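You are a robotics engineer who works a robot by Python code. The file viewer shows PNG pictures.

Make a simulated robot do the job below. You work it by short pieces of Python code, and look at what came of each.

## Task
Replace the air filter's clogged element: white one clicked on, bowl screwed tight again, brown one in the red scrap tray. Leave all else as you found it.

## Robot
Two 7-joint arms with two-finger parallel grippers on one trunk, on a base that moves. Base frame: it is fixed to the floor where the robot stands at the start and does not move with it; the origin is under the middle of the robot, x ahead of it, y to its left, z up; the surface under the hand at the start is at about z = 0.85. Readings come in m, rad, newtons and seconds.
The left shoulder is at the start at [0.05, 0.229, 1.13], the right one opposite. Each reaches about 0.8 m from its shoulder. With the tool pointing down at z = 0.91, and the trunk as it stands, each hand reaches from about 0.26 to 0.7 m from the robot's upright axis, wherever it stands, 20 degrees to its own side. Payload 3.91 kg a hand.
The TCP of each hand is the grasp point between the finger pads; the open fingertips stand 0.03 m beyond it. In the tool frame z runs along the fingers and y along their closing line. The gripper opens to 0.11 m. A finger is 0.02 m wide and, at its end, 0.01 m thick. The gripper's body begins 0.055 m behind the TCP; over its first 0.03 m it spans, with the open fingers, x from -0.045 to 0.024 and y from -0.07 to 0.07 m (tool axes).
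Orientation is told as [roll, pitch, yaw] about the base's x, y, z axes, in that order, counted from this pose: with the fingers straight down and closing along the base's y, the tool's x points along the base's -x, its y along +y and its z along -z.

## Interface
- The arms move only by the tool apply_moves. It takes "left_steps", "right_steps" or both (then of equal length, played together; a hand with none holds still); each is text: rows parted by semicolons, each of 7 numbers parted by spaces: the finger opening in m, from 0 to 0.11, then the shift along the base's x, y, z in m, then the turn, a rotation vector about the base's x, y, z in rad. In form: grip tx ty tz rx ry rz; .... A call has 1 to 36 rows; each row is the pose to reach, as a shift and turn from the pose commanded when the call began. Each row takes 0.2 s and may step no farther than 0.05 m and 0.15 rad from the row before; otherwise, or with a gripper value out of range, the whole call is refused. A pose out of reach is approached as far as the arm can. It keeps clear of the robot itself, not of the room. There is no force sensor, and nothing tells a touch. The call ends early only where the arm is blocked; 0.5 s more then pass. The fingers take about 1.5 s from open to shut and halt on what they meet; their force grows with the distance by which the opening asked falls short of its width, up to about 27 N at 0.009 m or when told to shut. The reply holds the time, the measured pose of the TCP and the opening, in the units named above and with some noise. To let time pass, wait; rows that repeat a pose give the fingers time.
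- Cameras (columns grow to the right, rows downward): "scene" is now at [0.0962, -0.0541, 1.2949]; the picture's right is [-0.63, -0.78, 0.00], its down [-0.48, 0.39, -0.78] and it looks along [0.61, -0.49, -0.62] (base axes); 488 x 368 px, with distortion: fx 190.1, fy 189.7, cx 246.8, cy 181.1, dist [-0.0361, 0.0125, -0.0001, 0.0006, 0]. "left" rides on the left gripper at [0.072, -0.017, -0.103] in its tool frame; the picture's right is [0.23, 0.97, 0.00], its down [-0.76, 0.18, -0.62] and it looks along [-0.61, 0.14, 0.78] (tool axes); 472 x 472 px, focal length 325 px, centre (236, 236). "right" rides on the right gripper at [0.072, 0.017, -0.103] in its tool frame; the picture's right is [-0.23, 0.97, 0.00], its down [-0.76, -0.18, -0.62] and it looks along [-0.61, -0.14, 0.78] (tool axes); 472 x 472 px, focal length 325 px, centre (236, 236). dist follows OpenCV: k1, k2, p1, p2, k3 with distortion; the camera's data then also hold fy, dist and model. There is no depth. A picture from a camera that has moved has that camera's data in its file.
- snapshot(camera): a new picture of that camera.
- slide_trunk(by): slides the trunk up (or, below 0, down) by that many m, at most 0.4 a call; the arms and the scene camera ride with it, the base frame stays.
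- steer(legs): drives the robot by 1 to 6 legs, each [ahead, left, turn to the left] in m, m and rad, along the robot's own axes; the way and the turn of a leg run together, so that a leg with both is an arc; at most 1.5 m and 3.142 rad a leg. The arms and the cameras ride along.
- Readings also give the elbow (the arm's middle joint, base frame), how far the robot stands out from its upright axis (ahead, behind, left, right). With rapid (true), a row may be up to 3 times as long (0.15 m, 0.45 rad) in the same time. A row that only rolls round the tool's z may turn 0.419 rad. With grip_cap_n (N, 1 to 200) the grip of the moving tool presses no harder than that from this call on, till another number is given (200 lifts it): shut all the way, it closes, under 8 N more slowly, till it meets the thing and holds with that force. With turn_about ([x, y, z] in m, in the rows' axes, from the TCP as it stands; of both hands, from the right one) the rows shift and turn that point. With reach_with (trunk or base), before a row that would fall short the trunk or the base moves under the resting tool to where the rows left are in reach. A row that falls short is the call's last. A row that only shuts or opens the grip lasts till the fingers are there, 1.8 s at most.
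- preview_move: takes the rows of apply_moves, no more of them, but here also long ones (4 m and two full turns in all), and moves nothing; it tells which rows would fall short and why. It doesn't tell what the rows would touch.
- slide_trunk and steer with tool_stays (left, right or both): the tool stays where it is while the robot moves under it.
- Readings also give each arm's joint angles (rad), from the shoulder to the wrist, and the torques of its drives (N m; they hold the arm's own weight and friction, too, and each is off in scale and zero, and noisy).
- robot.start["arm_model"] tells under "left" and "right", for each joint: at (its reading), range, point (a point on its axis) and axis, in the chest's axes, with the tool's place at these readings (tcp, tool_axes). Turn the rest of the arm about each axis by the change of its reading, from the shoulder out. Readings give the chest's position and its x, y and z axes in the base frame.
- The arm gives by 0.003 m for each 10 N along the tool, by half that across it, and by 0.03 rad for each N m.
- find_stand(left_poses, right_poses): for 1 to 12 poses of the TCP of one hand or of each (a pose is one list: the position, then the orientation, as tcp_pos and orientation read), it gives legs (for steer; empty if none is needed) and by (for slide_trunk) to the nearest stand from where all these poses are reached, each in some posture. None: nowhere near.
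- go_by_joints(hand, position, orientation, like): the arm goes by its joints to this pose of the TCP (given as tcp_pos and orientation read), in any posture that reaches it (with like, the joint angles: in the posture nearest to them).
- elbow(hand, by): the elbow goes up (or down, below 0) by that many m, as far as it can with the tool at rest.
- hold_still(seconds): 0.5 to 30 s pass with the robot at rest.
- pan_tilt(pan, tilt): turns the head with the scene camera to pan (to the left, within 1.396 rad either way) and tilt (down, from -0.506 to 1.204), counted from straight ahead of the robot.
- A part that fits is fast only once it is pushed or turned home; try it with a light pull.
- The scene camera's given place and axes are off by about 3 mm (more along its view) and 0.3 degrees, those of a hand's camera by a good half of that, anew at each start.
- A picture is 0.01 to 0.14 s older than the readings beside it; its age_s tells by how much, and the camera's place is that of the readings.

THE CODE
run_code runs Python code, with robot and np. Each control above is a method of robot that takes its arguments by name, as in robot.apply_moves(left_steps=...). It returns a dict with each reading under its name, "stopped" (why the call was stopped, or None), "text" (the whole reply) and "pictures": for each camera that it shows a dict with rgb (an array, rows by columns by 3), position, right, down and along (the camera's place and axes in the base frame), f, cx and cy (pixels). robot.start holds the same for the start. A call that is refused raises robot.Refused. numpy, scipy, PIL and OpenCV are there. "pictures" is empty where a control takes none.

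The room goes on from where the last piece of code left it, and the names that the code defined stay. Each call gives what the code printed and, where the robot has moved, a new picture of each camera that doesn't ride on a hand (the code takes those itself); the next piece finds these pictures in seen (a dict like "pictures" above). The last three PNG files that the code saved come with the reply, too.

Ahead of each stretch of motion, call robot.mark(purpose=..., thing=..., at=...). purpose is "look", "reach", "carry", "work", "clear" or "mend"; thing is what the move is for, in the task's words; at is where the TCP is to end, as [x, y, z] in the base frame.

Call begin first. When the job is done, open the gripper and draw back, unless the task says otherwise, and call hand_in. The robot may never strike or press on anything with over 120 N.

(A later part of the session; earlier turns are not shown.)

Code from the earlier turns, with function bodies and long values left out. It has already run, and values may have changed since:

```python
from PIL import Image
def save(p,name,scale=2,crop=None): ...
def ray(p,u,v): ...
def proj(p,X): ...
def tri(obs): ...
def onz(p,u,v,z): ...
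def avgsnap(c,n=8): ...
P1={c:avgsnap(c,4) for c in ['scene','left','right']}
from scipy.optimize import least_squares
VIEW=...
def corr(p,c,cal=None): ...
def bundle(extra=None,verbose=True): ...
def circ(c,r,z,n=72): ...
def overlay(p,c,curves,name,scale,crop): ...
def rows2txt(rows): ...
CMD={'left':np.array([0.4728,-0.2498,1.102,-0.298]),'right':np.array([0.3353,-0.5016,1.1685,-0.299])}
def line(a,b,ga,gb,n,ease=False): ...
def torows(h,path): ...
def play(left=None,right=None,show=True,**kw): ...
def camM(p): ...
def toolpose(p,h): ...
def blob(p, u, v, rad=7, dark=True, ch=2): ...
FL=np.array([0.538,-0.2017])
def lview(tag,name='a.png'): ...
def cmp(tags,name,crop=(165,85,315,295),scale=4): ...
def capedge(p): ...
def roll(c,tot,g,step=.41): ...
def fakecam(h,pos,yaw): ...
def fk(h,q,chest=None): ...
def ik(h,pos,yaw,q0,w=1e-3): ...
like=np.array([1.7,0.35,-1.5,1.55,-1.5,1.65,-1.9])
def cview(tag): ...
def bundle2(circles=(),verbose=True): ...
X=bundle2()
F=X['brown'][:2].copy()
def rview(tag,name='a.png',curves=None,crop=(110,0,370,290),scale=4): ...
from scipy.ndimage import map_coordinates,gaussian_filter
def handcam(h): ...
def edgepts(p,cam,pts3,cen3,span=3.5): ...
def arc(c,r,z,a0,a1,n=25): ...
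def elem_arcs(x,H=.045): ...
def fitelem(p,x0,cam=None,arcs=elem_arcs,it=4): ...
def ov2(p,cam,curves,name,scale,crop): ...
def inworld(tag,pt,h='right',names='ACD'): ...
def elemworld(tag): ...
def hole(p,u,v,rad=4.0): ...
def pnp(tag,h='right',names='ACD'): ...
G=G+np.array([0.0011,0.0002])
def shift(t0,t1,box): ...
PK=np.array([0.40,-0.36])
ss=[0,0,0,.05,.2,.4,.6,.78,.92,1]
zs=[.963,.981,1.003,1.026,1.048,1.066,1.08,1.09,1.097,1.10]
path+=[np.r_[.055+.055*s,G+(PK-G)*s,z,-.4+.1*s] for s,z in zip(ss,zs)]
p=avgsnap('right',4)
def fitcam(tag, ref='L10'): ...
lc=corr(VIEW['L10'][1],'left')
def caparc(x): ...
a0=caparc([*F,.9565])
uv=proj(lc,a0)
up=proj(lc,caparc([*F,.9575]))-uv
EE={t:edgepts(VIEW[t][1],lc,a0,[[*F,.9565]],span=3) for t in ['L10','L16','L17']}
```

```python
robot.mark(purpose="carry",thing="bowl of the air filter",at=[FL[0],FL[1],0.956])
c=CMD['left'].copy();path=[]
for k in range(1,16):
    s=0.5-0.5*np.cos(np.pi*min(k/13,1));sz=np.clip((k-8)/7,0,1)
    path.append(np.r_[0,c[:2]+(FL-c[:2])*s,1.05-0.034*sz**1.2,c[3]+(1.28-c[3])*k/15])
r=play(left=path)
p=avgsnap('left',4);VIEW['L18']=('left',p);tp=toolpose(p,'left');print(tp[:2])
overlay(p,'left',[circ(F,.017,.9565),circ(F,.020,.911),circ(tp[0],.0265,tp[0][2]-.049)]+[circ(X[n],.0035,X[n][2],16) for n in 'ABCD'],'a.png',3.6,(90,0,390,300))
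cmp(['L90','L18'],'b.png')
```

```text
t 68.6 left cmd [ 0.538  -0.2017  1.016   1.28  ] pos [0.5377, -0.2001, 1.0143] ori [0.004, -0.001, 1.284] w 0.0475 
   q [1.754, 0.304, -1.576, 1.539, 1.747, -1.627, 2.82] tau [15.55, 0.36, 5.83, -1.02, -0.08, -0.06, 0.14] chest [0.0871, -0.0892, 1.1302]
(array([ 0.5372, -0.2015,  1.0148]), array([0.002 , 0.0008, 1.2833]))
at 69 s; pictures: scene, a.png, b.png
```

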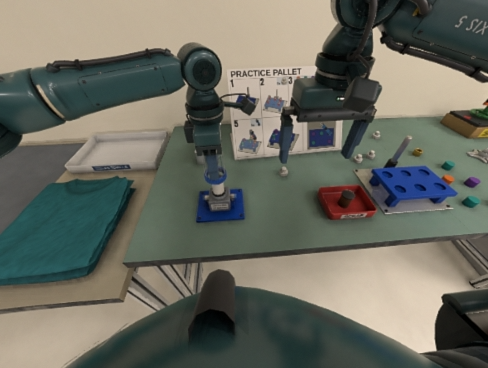

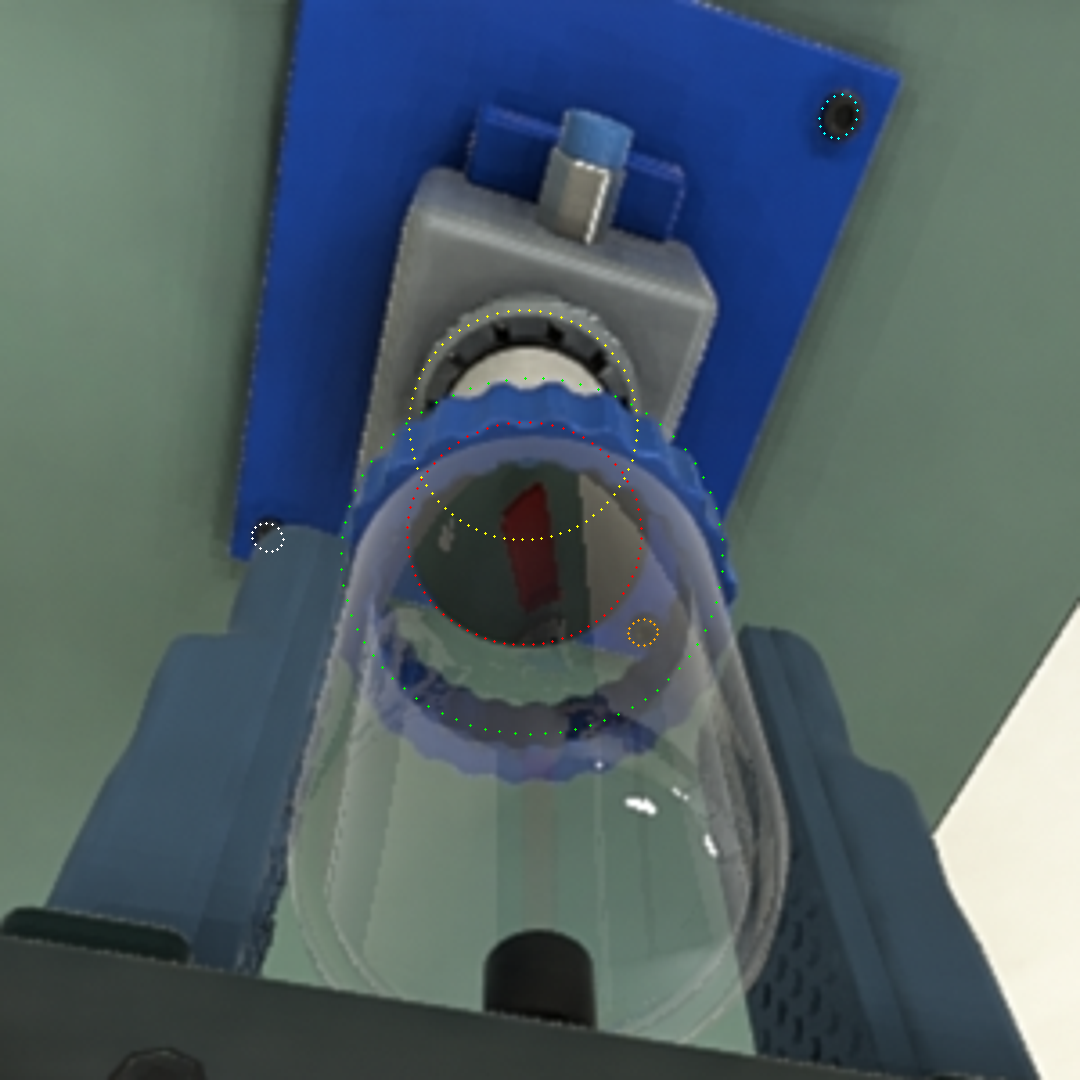

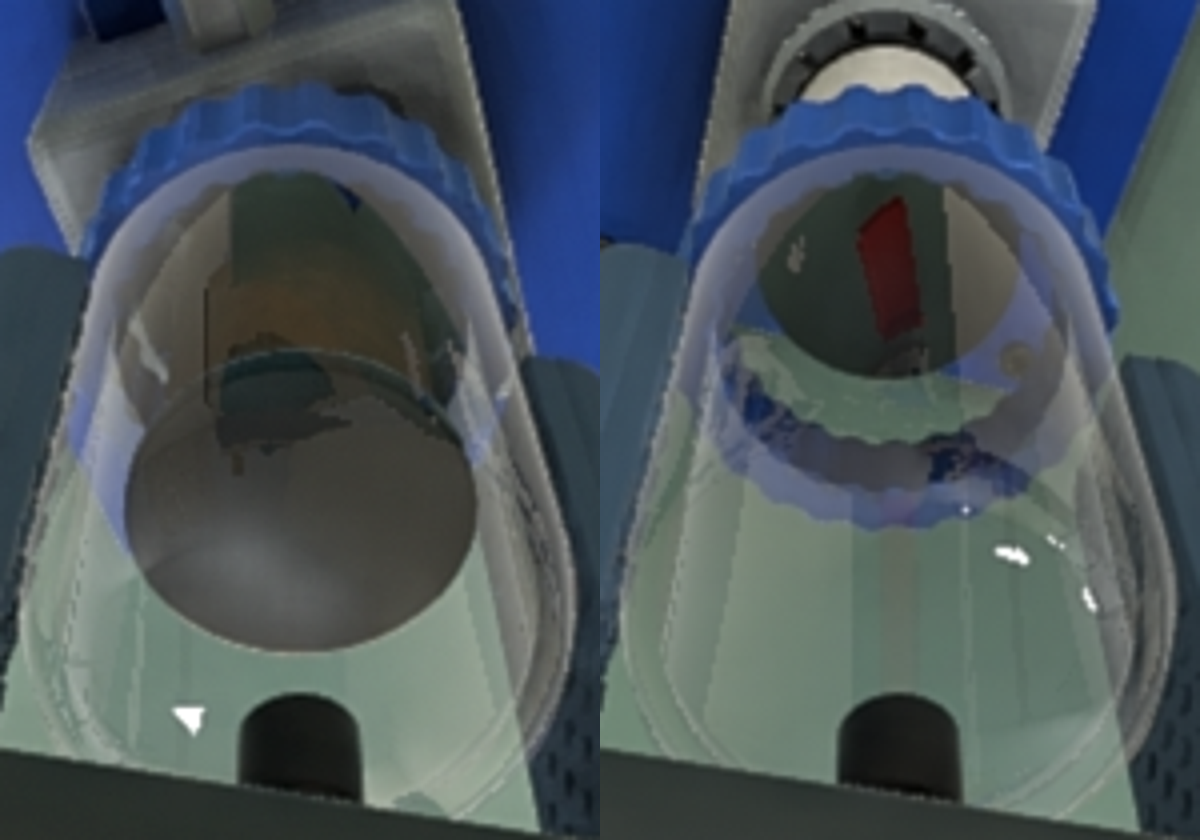

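```python
FB=np.array([0.5390,-0.2029])
robot.mark(purpose="carry",thing="bowl of the air filter",at=[FB[0],FB[1],0.956])
r=play(left=[np.r_[0,FB,z,1.28] for z in (1.012,1.003,.991,.98,.971,.966)])
p=avgsnap('left',4);VIEW['L19']=('left',p);tp=toolpose(p,'left');print(tp[:2])
overlay(p,'left',[circ(F,.017,.9565),circ(F,.020,.911),circ(tp[0],.0265,tp[0][2]-.049)]+[circ(X[n],.0035,X[n][2],16) for n in 'ABCD'],'a.png',3.6,(90,0,390,300))
hc=handcam('left')
def caparcs(x): return [arc(x,.017,x[2],-80,100,50)]
for t,z in [('L3',.0045),('L72',.001),('L8',.001),('L90',-.002),('L19',-.009)]:
    print(t,fitelem(VIEW[t][1],[0,0,z],cam=hc,arcs=caparcs))
p=avgsnap('right',4);VIEW['R14']=('right',p);save(p,'c.png',6,(332,20,472,170))
```

```text
t 70.2 left cmd [ 0.539  -0.2029  0.966   1.28  ] pos [0.5385, -0.2012, 0.9657] ori [0.002, 0.0, 1.279] w 0.0475 
   q [1.686, 0.304, -1.639, 1.557, 1.684, -1.541, 2.824] tau [15.92, 1.3, 5.88, -0.51, -0.1, -0.02, 0.21] chest [0.0871, -0.0892, 1.1299]
(array([ 0.538 , -0.2027,  0.9664]), array([ 0.0027, -0.0023,  1.2801]))
L3 (array([-0.0005, -0.0003,  0.0067]), np.float64(0.35787823782843403))
L72 (array([-0.0009, -0.0003,  0.0039]), np.float64(0.13479120424702706))
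L8 (array([-0.001 , -0.0003,  0.0037]), np.float64(0.2095875880390027))
L90 (array([-0.0008,  0.0003,  0.0002]), np.float64(0.14881792930826526))
L19 (array([-0.001 ,  0.0004, -0.0065]), np.float64(0.41158383365830936))
at 70 s; pictures: scene, a.png, c.png
```

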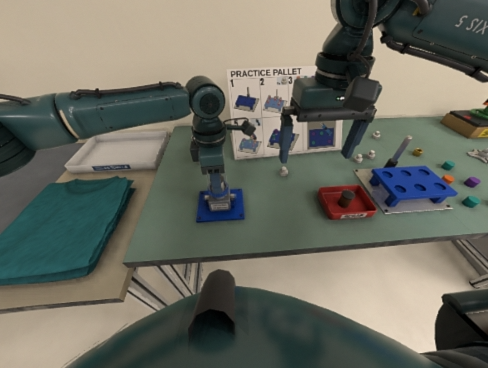

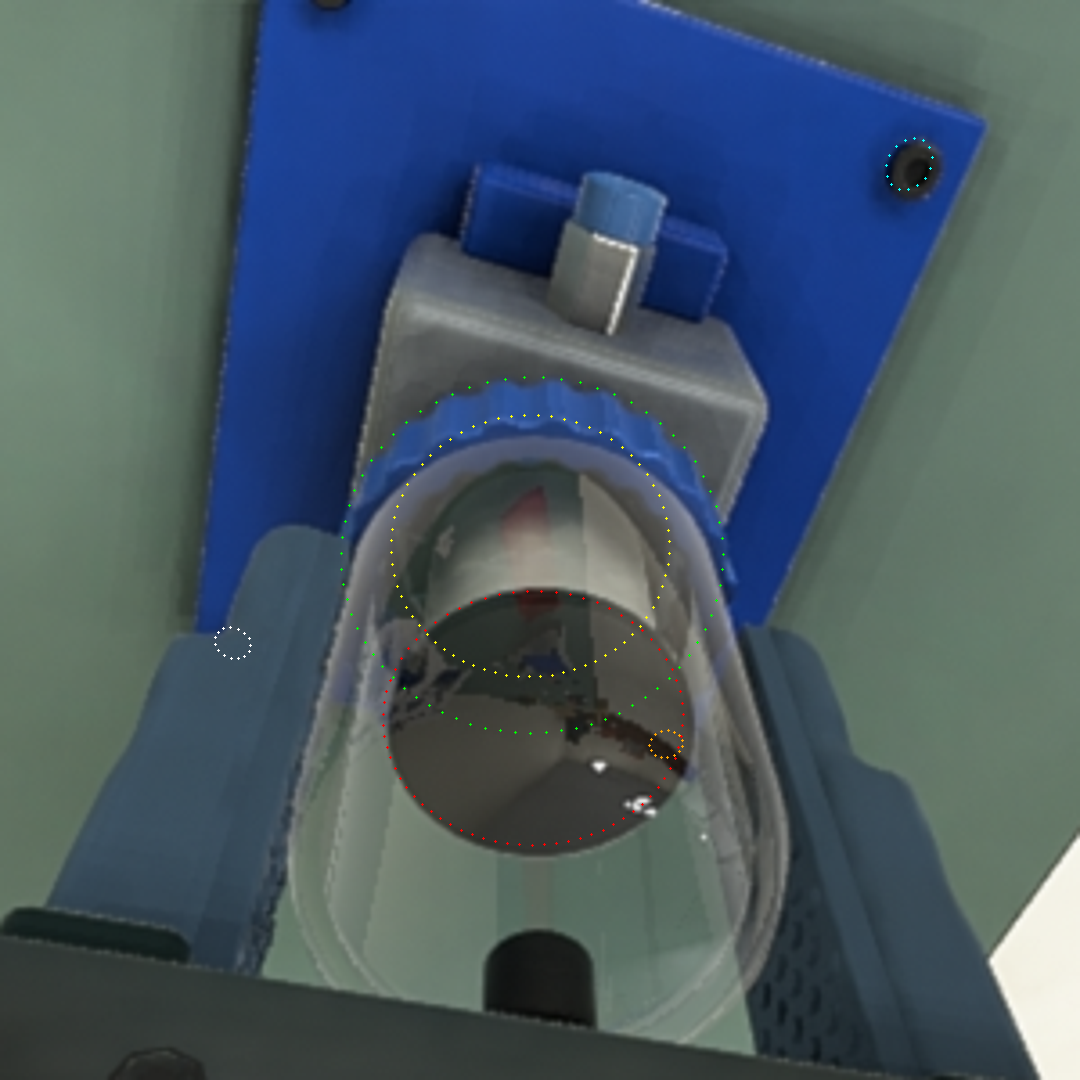

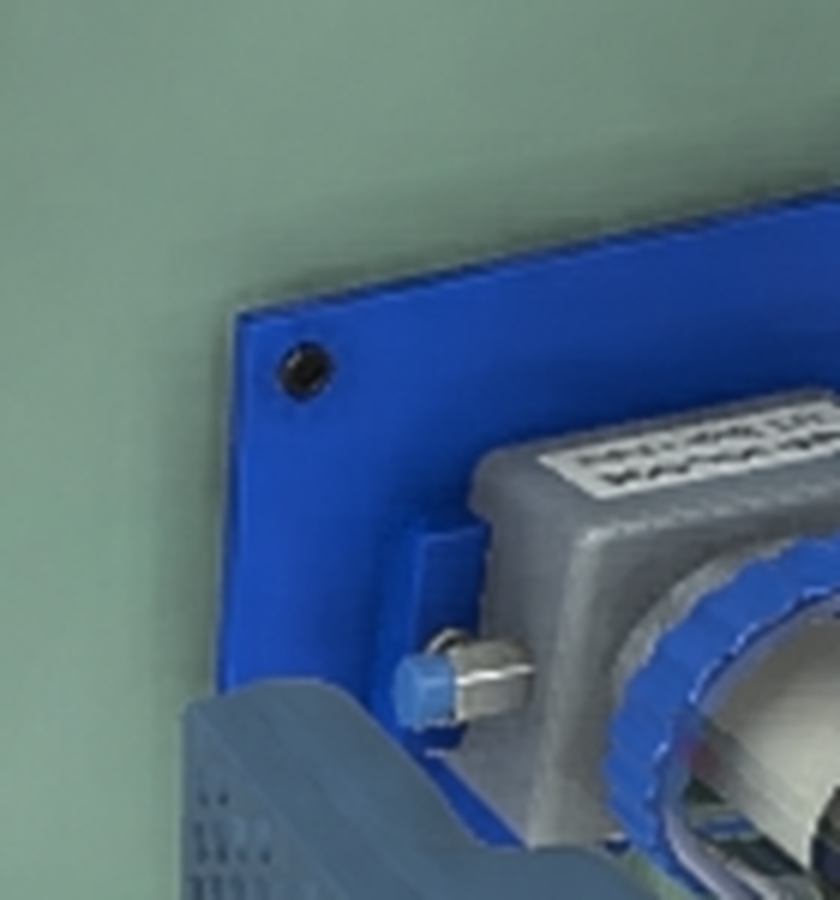

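```python
FB=np.array([0.5385,-0.2026])
robot.mark(purpose="work",thing="bowl of the air filter",at=[FB[0],FB[1],0.953])
def lstate(tag,z0=.004):
    p=avgsnap('left',3);VIEW[tag]=('left',p);x,e=fitelem(p,[-.001,0,z0],cam=hc,arcs=caparcs)
    print(tag,'cap in hand',x,round(e,2),'edge',round(capedge(p),2),toolpose(p,'left')[:2]);return x
r=play(left=[np.r_[0,FB,z,1.28] for z in (.963,.960,.957,.955,.9535)])
x=lstate('L20',.003)
if x[2]>0.002:
    c=CMD['left'].copy()
    path=[np.r_[0,c[:3],c[3]-a] for a in np.cumsum([.12,.2,.28,.32,.32,.32,.3])]
    r=play(left=path);x=lstate('L21')
    cmp(['L20','L21'],'b.png')
else: cmp(['L72','L20'],'b.png')
```

```text
t 71.4 left cmd [ 0.5385 -0.2026  0.9535  1.28  ] pos [0.5382, -0.2019, 0.9559] ori [0.002, 0.0, 1.279] w 0.0475 
   q [1.669, 0.305, -1.648, 1.562, 1.667, -1.525, 2.827] tau [13.73, 1.58, 4.2, -0.57, -0.28, -0.41, 0.17] chest [0.0867, -0.0892, 1.13]
L20 cap in hand [-0.0011 -0.0004  0.0033] 0.18 edge 251.98 (array([ 0.5379, -0.2027,  0.9567]), array([0.0021, 0.0005, 1.2797]))
t 73.2 left cmd [ 0.5385 -0.2026  0.9535 -0.58  ] pos [0.5377, -0.202, 0.9549] ori [0.002, 0.0, -0.573] w 0.0475 
   q [1.637, 0.305, -1.611, 1.562, 1.634, -1.553, 0.979] tau [13.85, 0.38, 4.6, -0.2, -0.2, -0.03, 0.08] chest [0.0883, -0.0896, 1.1297]
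L21 cap in hand [-0.0009 -0.0003  0.0036] 0.14 edge 252.64 (array([ 0.5377, -0.2021,  0.9561]), array([ 0.0043, -0.0008, -0.5724]))
at 73 s; pictures: scene, b.png
```

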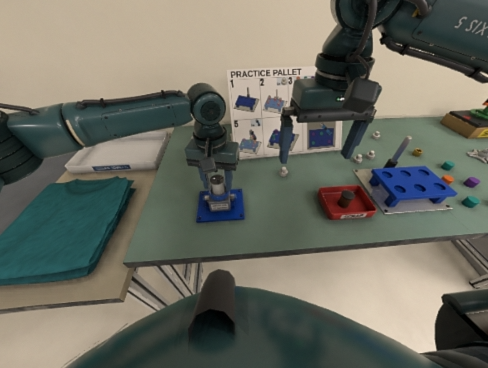

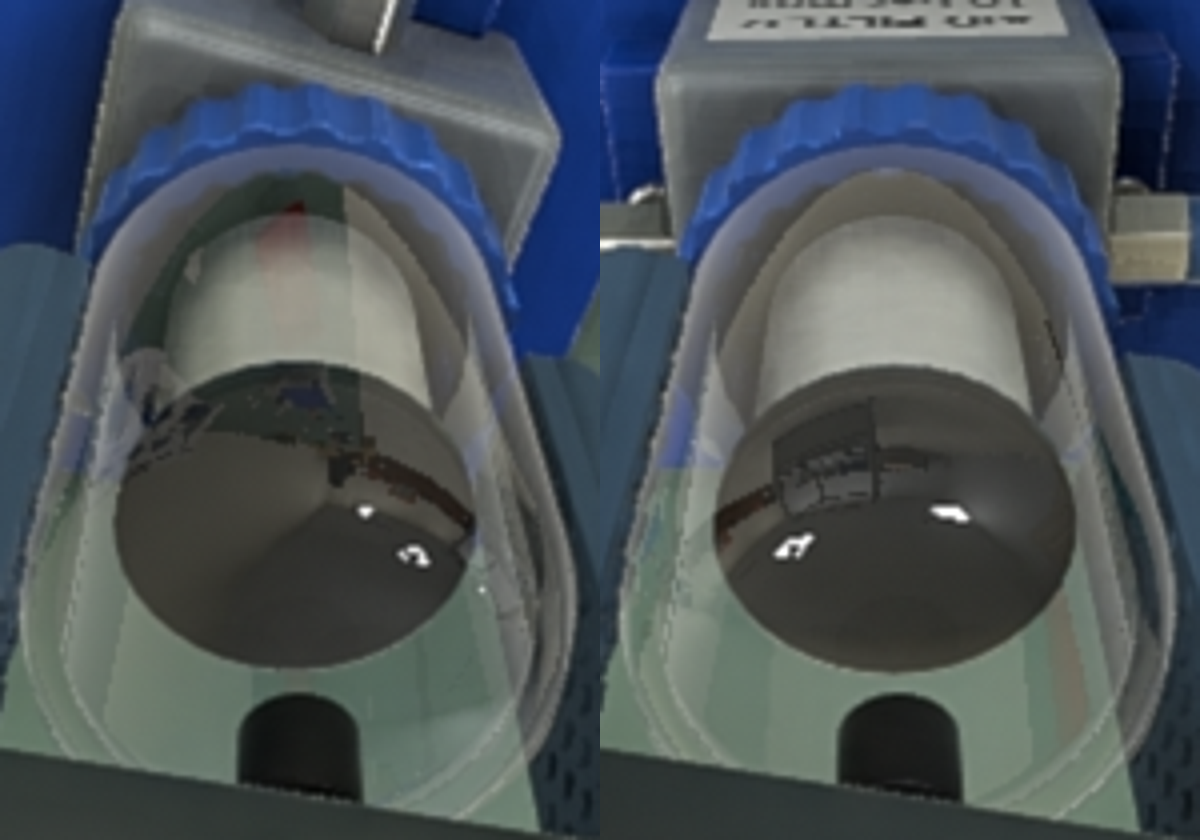

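```python
c=CMD['left']+[0,0,-.0008,-.14]
r=play(left=[np.r_[0,c]]+roll(c,-3.58,0))
x=lstate('L22');cmp(['L8','L22'],'b.png')
```

```text
t 75.8 left cmd [ 0.5385 -0.2026  0.9527 -4.3   ] pos [0.5374, -0.2028, 0.9526] ori [0.0, 0.0, 1.983] w 0.0475 
   q [1.597, 0.305, -1.562, 1.56, 1.599, -1.587, -2.747] tau [13.73, -0.17, 4.69, -0.67, -0.32, 0.12, 0.04] chest [0.088, -0.0894, 1.1297]
L22 cap in hand [-0.0011 -0.0003  0.005 ] 0.14 edge 255.27 (array([ 0.5378, -0.2026,  0.9551]), array([ 0.0019, -0.0009,  1.9836]))
at 76 s; pictures: scene, b.png
```

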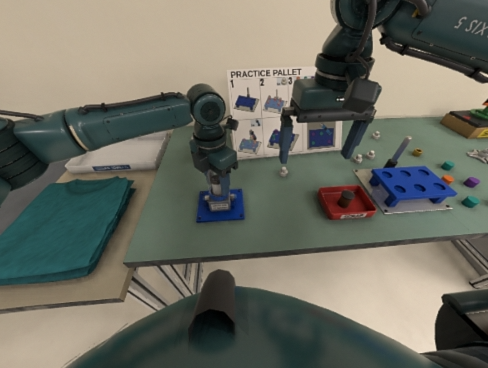

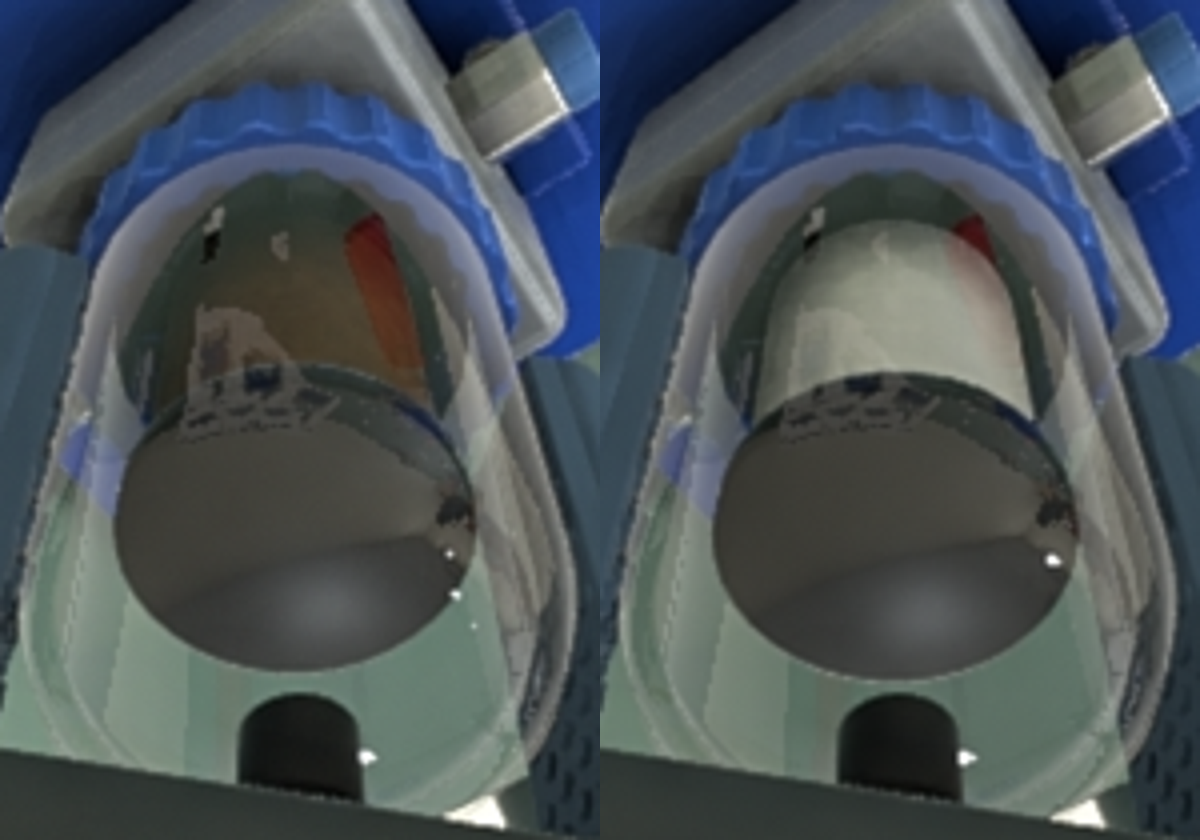

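```python
FB=np.array([0.5383,-0.2023])
robot.mark(purpose="work",thing="bowl of the air filter",at=[FB[0],FB[1],0.952])
c=CMD['left'].copy();c[:2]=FB;c[2]=0.954
path=[np.r_[0,c],np.r_[.064,c]]+roll(c,5.58,.064)
c=path[-1][1:].copy();path.append(np.r_[0,c])
r=play(left=path);x0=lstate('L23',.005)
c=CMD['left']+[0,0,-.002,-.14]
r=play(left=[np.r_[0,c]]+roll(c,-5.44,0))
x=lstate('L24',.0065);cmp(['L23','L24'],'b.png');cmp(['L3','L24'],'c.png')
```

```text
t 80.8 left cmd [ 0.5383 -0.2023  0.954   1.28  ] pos [0.5375, -0.2023, 0.9522] ori [-0.002, 0.001, 1.281] w 0.0475 
   q [1.672, 0.305, -1.655, 1.566, 1.667, -1.518, 2.833] tau [15.19, 0.58, 5.73, -0.38, 0.1, -0.01, 0.14] chest [0.088, -0.0892, 1.1287]
L23 cap in hand [-0.0016 -0.0003  0.0054] 0.14 edge 254.72 (array([ 0.5383, -0.2013,  0.9549]), array([0.0003, 0.    , 1.2807]))
t 84.2 left cmd [ 0.5383 -0.2023  0.952  -4.3   ] pos [0.5373, -0.2012, 0.951] ori [-0.002, -0.002, 1.982] w 0.0475 
   q [1.595, 0.307, -1.566, 1.567, 1.593, -1.585, -2.745] tau [14.02, 0.62, 5.27, 0.06, 0.1, 0.05, 0.1] chest [0.0881, -0.089, 1.1298]
L24 cap in hand [-0.0014 -0.0003  0.007 ] 0.43 edge 449.17 (array([ 0.5382, -0.2014,  0.9523]), array([-0.0017,  0.0007,  1.9825]))
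at 84 s; pictures: scene, b.png, c.png
```

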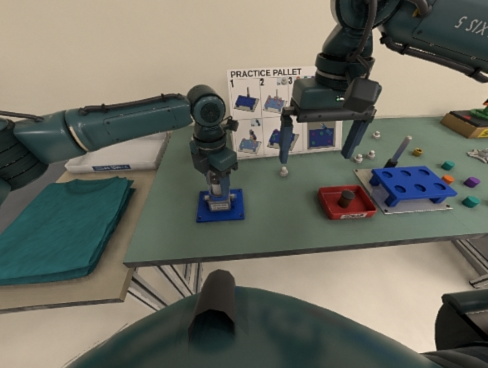

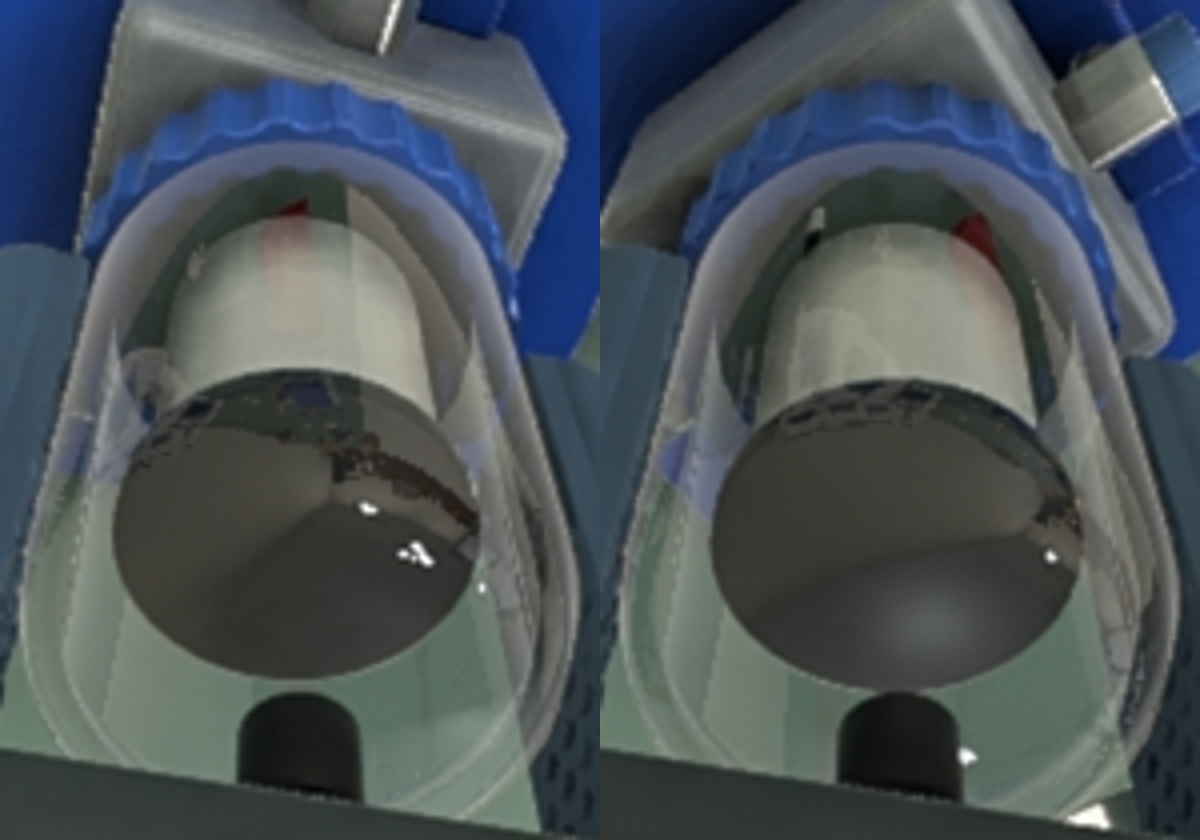

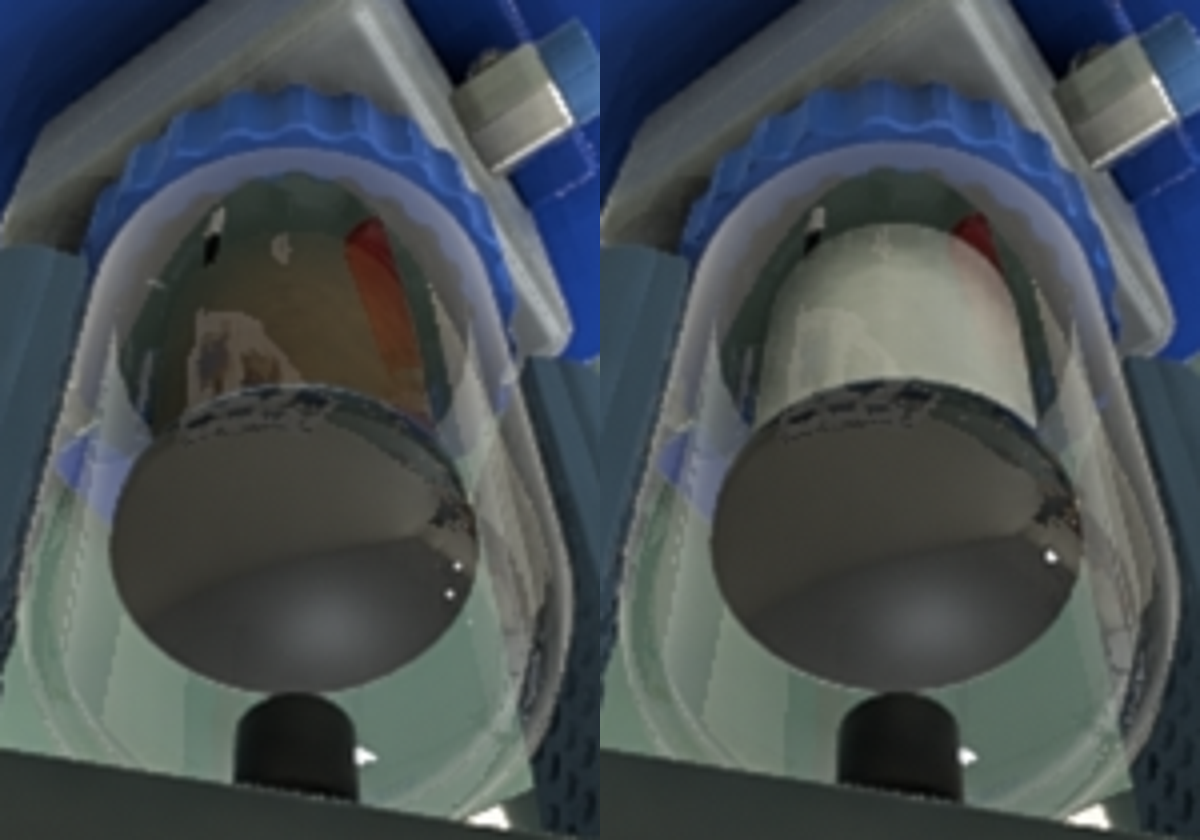

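```python
robot.mark(purpose="work",thing="bowl of the air filter",at=[FB[0],FB[1],0.9515])
c=CMD['left'].copy()
path=[np.r_[.064,c]]+roll(c,2.6,.064)
c=path[-1][1:].copy();path.append(np.r_[0,c])
r=play(left=path);x0=lstate('L25',.007)
def ribs(p):
    # brightness profile round the collar, in the hand's frame
    a=np.asarray(p['rgb'],float).sum(-1);ang=np.arange(140,236,.25)
    pr=[]
    for z,rr in ((-.047,.027),(-.044,.027),(-.041,.027),(-.038,.027),(-.036,.026)):
        pts=np.stack([-.001+rr*np.cos(np.radians(ang)),rr*np.sin(np.radians(ang)),z+0*ang],1);uv=proj(hc,pts)-.5
        w=map_coordinates(a,[uv[:,1],uv[:,0]],order=1);w=w-gaussian_filter(w,40);pr.append(w/w.std())
    return np.array(pr)
def slip(t0,t1):
    a,b=ribs(VIEW[t0][1]),ribs(VIEW[t1][1]);ks=np.arange(-32,33)
    cc=[np.mean(a[:,40:-40]*np.roll(b,-k,1)[:,40:-40]) for k in ks];return ks[int(np.argmax(cc))]*.25,round(max(cc),2)
print('check',slip('L23','L24'),slip('L20','L22'))
c=CMD['left']+[0,0,-.0005,-.12]
path=[np.r_[0,c]]+[np.r_[0,c[:3],c[3]-a] for a in np.cumsum([.22,.28,.28,.2,.12])]
r=play(left=path);lstate('L26',.007);print('turned',-1.7-CMD['left'][3],'slip',slip('L25','L26'))
prev='L26'
for k in range(6):
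    if r['left_joint torques'][6]<-0.35: break
    c=CMD['left'].copy()
    r=play(left=[np.r_[0,c[:3],c[3]-a] for a in (.075,.15)])
    t='L27%d'%k;lstate(t,.007);s=slip(prev,t);print('turned',-1.7-CMD['left'][3],'slip',s);prev=t
    if abs(s[0])>2.5: break
cmp(['L25',prev],'b.png')
```

```text
t 87.5 left cmd [ 0.5383 -0.2023  0.952  -1.7   ] pos [0.5381, -0.2022, 0.9506] ori [-0.001, -0.001, -1.694] w 0.0481 
   q [1.616, 0.305, -1.6, 1.562, 1.616, -1.555, -0.141] tau [15.73, 0.38, 5.45, 0.11, -0.08, -0.13, 0.21] chest [0.0878, -0.0892, 1.1323]
L25 cap in hand [-0.001  -0.0003  0.0077] 0.44 edge 479.0 (array([ 0.5387, -0.2008,  0.952 ]), array([-0.0025,  0.0017, -1.6947]))
check (np.float64(0.25), np.float64(0.31)) (np.float64(-0.25), np.float64(0.16))
t 89.1 left cmd [ 0.5383 -0.2023  0.9515 -2.92  ] pos [0.538, -0.2021, 0.9502] ori [-0.002, 0.0, -2.912] w 0.0481 
   q [1.587, 0.305, -1.569, 1.564, 1.587, -1.58, -1.358] tau [15.1, 0.08, 6.18, 0.13, -0.1, -0.12, -0.11] chest [0.0865, -0.0896, 1.1339]
code15:7: RuntimeWarning: divide by zero encountered in scalar divide
  return v-1+(base+25-a[v-1])/(a[v]-a[v-1])+.5
L26 cap in hand [-0.0009 -0.0003  0.0081] 0.4 edge inf (array([ 0.5391, -0.202 ,  0.9514]), array([-0.0039, -0.0016, -2.912 ]))
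turned 1.220000000000003 slip (np.float64(0.0), np.float64(0.42))
t 89.9 left cmd [ 0.5383 -0.2023  0.9515 -3.07  ] pos [0.538, -0.2021, 0.9501] ori [-0.001, 0.0, -3.058] w 0.0481 
   q [1.625, 0.305, -1.592, 1.564, 1.623, -1.569, -1.504] tau [14.9, -0.13, 5.65, -0.13, -0.13, -0.18, -0.15] chest [0.0882, -0.0905, 1.1246]
L270 cap in hand [-0.001  -0.0003  0.0083] 0.38 edge 812.5 (array([ 0.5384, -0.2022,  0.9513]), array([-0.0007, -0.0003, -3.0572]))
turned 1.370000000000003 slip (np.float64(0.25), np.float64(0.86))
t 90.6 left cmd [ 0.5383 -0.2023  0.9515 -3.22  ] pos [0.5394, -0.2016, 0.95] ori [0.0, 0.002, 3.096] w 0.0486 
   q [1.62, 0.307, -1.585, 1.562, 1.616, -1.573, -1.635] tau [15.02, -0.73, 5.83, 0.94, 0.16, -0.3, -0.71] chest [0.0884, -0.0906, 1.1248]
L271 cap in hand [ 0.0006 -0.0002  0.0081] 0.52 edge inf (array([ 0.5402, -0.2031,  0.951 ]), array([-0.0007,  0.0016,  3.0964]))
turned 1.520000000000003 slip (np.float64(5.0), np.float64(0.63))
at 91 s; pictures: scene, b.png
```

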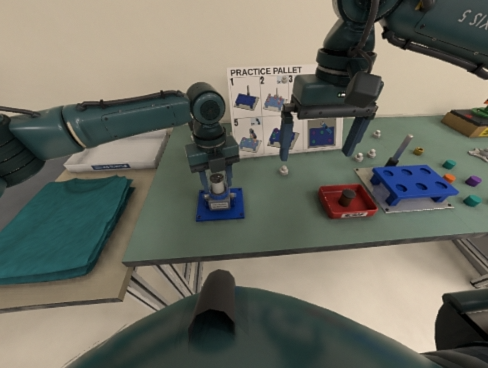

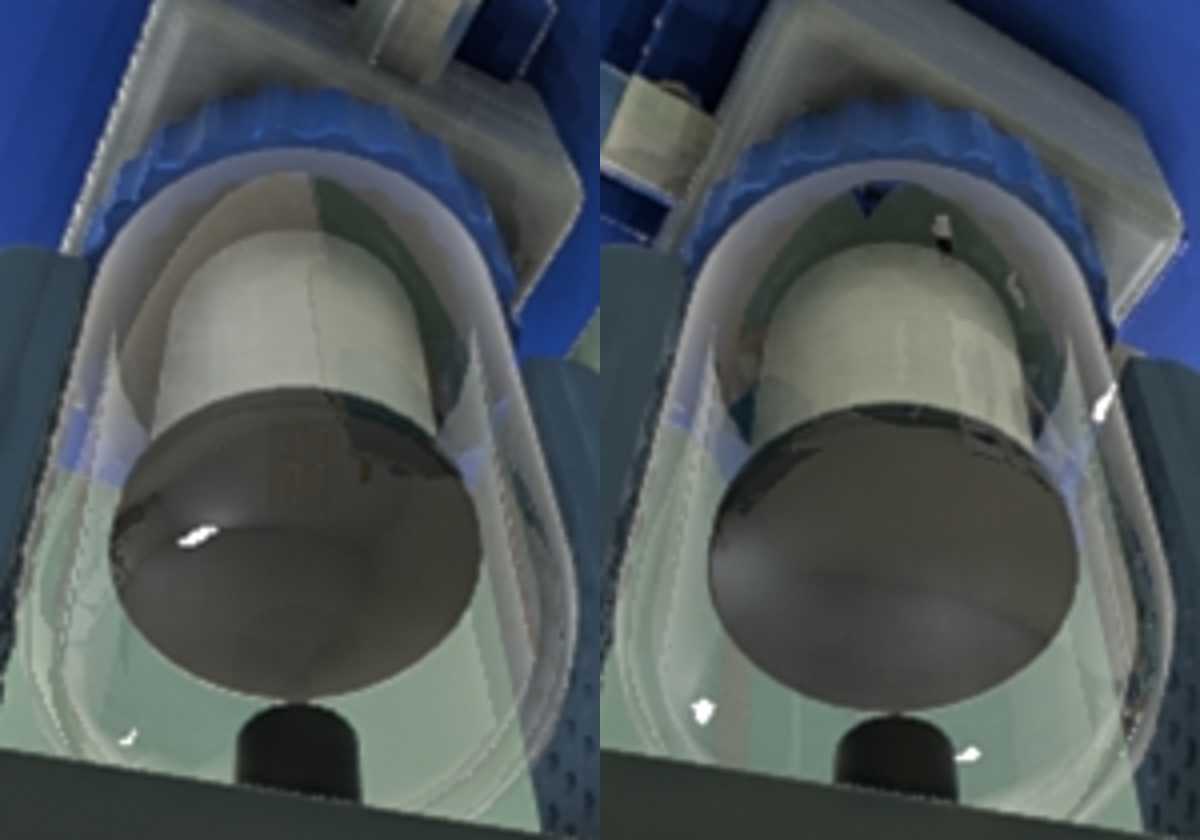

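```python
E=np.array([0.535,-0.14])
robot.mark(purpose="clear",thing="bowl of the air filter",at=[E[0],E[1],1.10])
c=CMD['left'].copy()
path=[np.r_[.072,c]]
ss=[0,0,0,0,.05,.25,.55,.85,1];zs=[.96,.978,1.0,1.024,1.047,1.067,1.084,1.095,1.10]
for k,(s,z) in enumerate(zip(ss,zs)): path.append(np.r_[min(.11,.072+.007*(k+1)),FB+(E-FB)*s,z,c[3]+.12*max(0,k-1)])
r=play(left=path)
p=avgsnap('left',4);VIEW['L30']=('left',p);save(p,'a.png',2.4,(0,0,472,340))
p=avgsnap('right',4);VIEW['R15']=('right',p);save(p,'b.png',2.4,(0,0,472,340))
S6=avgsnap('scene',6)
a=Image.fromarray(P1['scene']['rgb'].astype(np.uint8)).crop((170,115,488,240)).resize((1272,500),Image.LANCZOS)
b=Image.fromarray(S6['rgb'].astype(np.uint8)).crop((170,115,488,240)).resize((1272,500),Image.LANCZOS)
o=Image.new('RGB',(1272,1000));o.paste(a,(0,0));o.paste(b,(0,500));o.save('c.png')
```

```text
t 93.4 left cmd [ 0.535 -0.14   1.1   -2.38 ] pos [0.5327, -0.1384, 1.0987] ori [0.002, 0.004, -2.378] w 0.1073 
   q [1.888, 0.461, -1.466, 1.627, 1.874, -1.796, -0.862] tau [14.69, -0.02, 5.45, -1.68, -0.02, -0.21, 0.13] chest [0.0881, -0.0905, 1.1251]
at 93 s; pictures: scene, a.png, b.png, c.png
```

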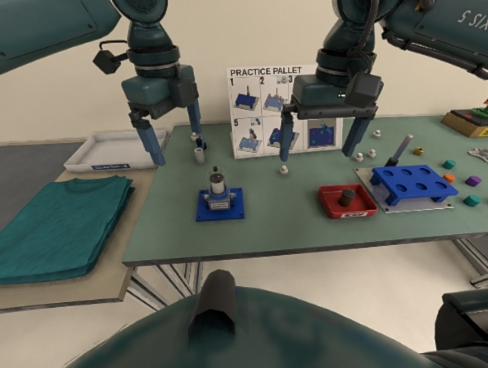

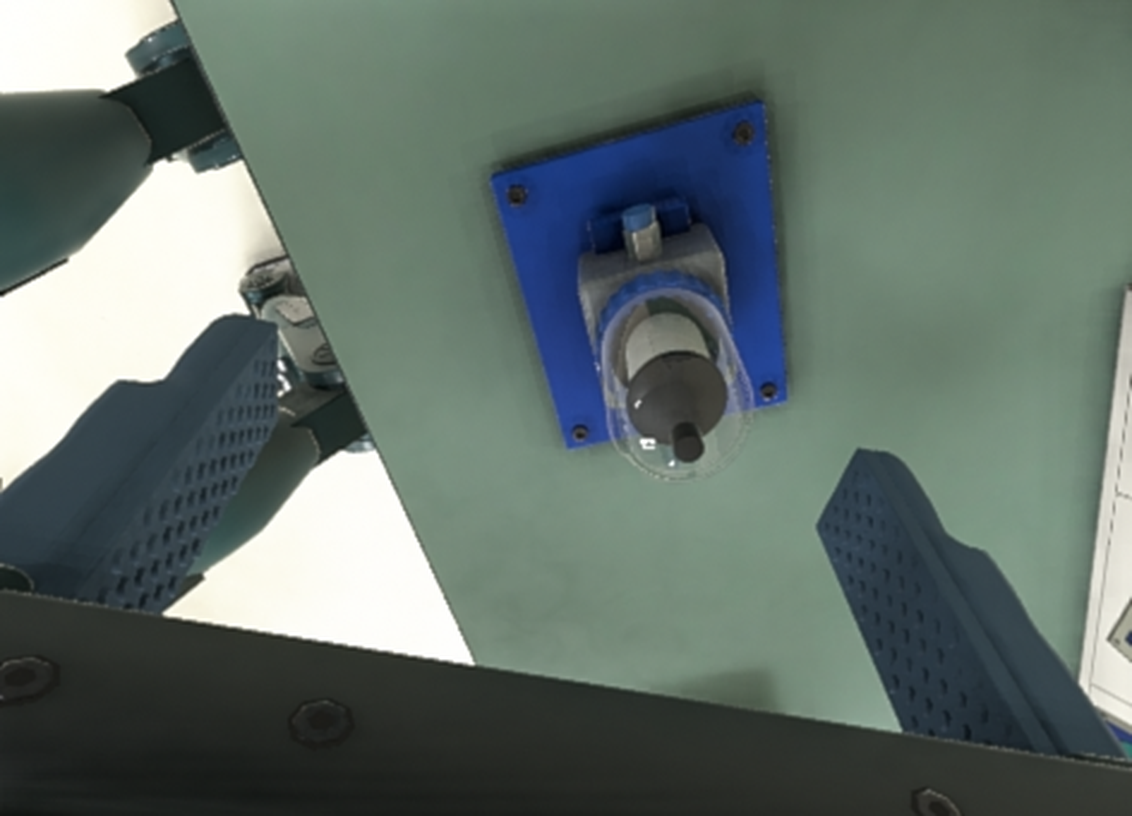

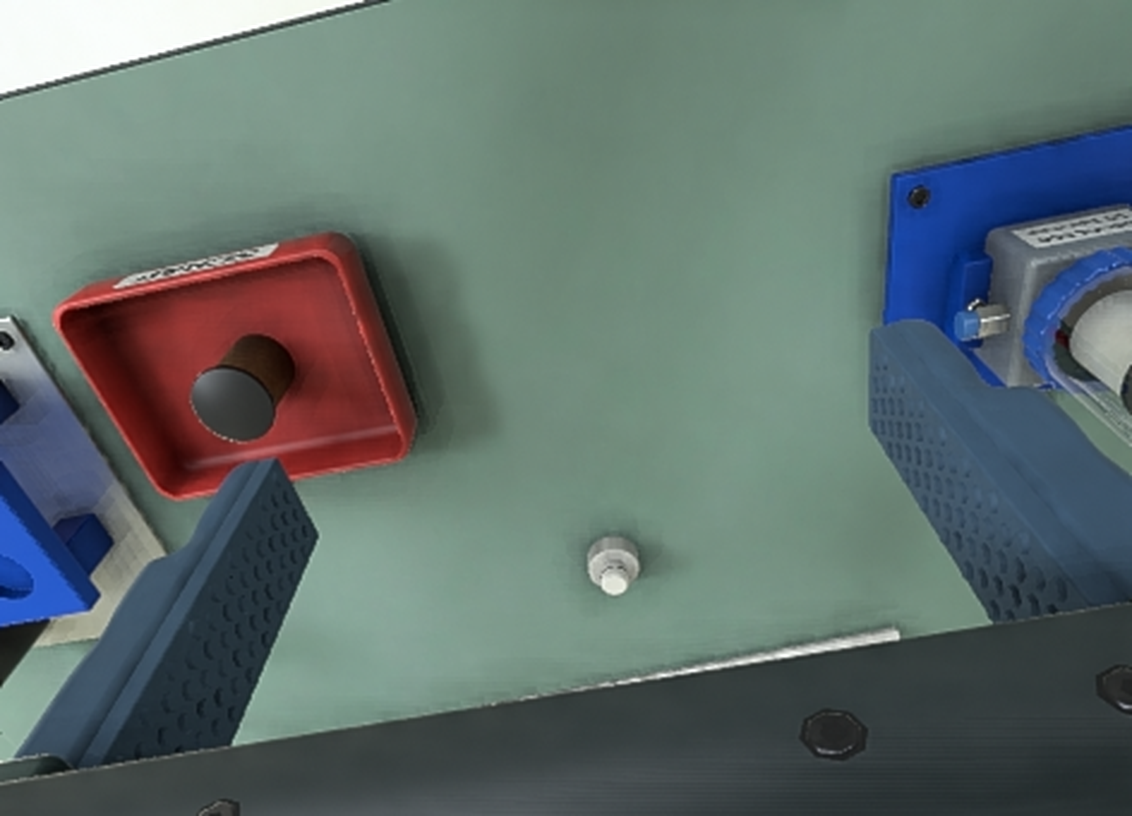

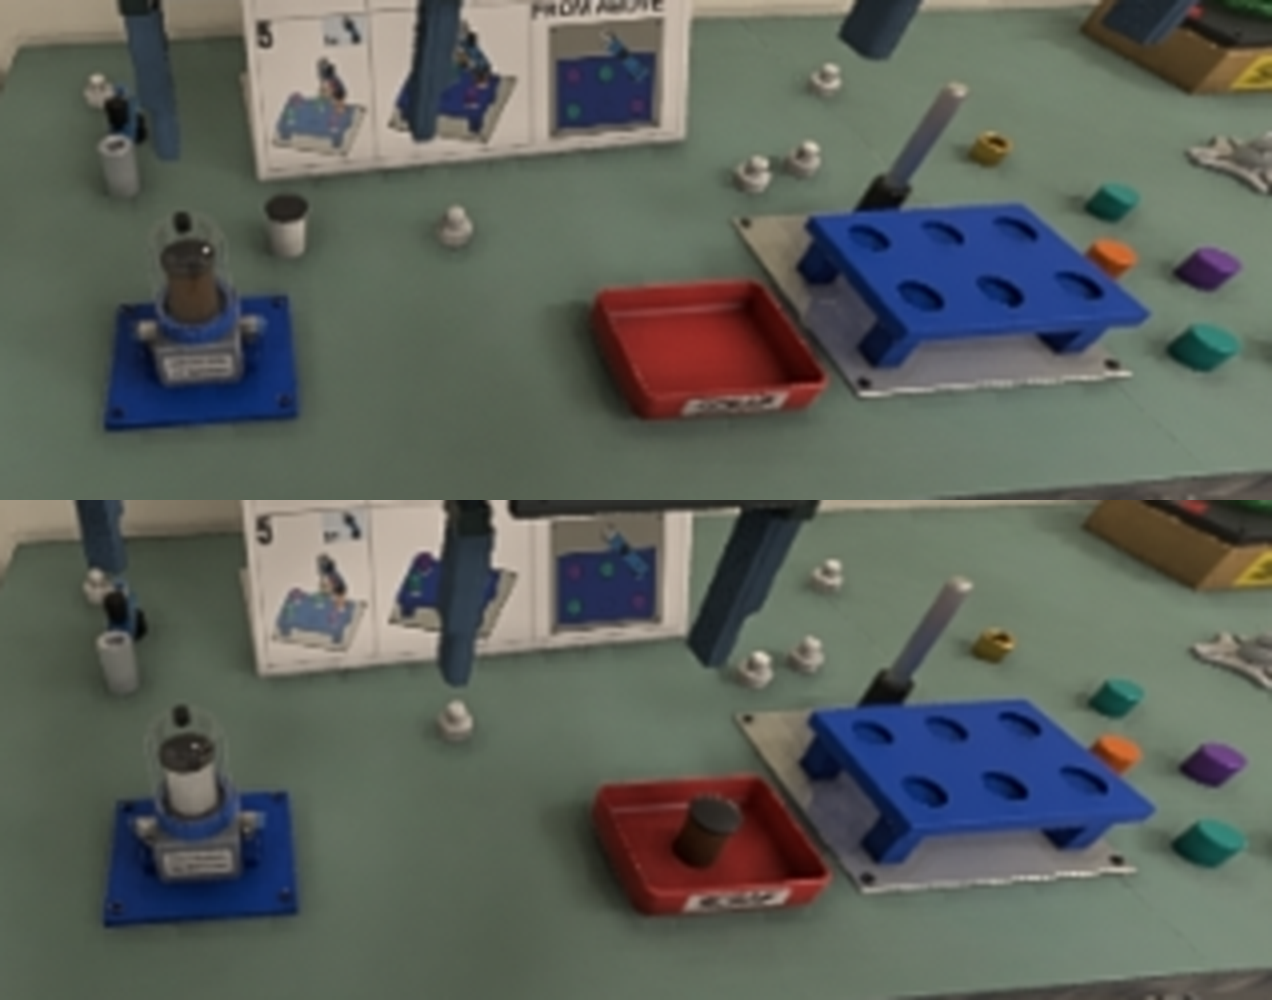

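Request:
hand_in()

```text
Handed in.
```

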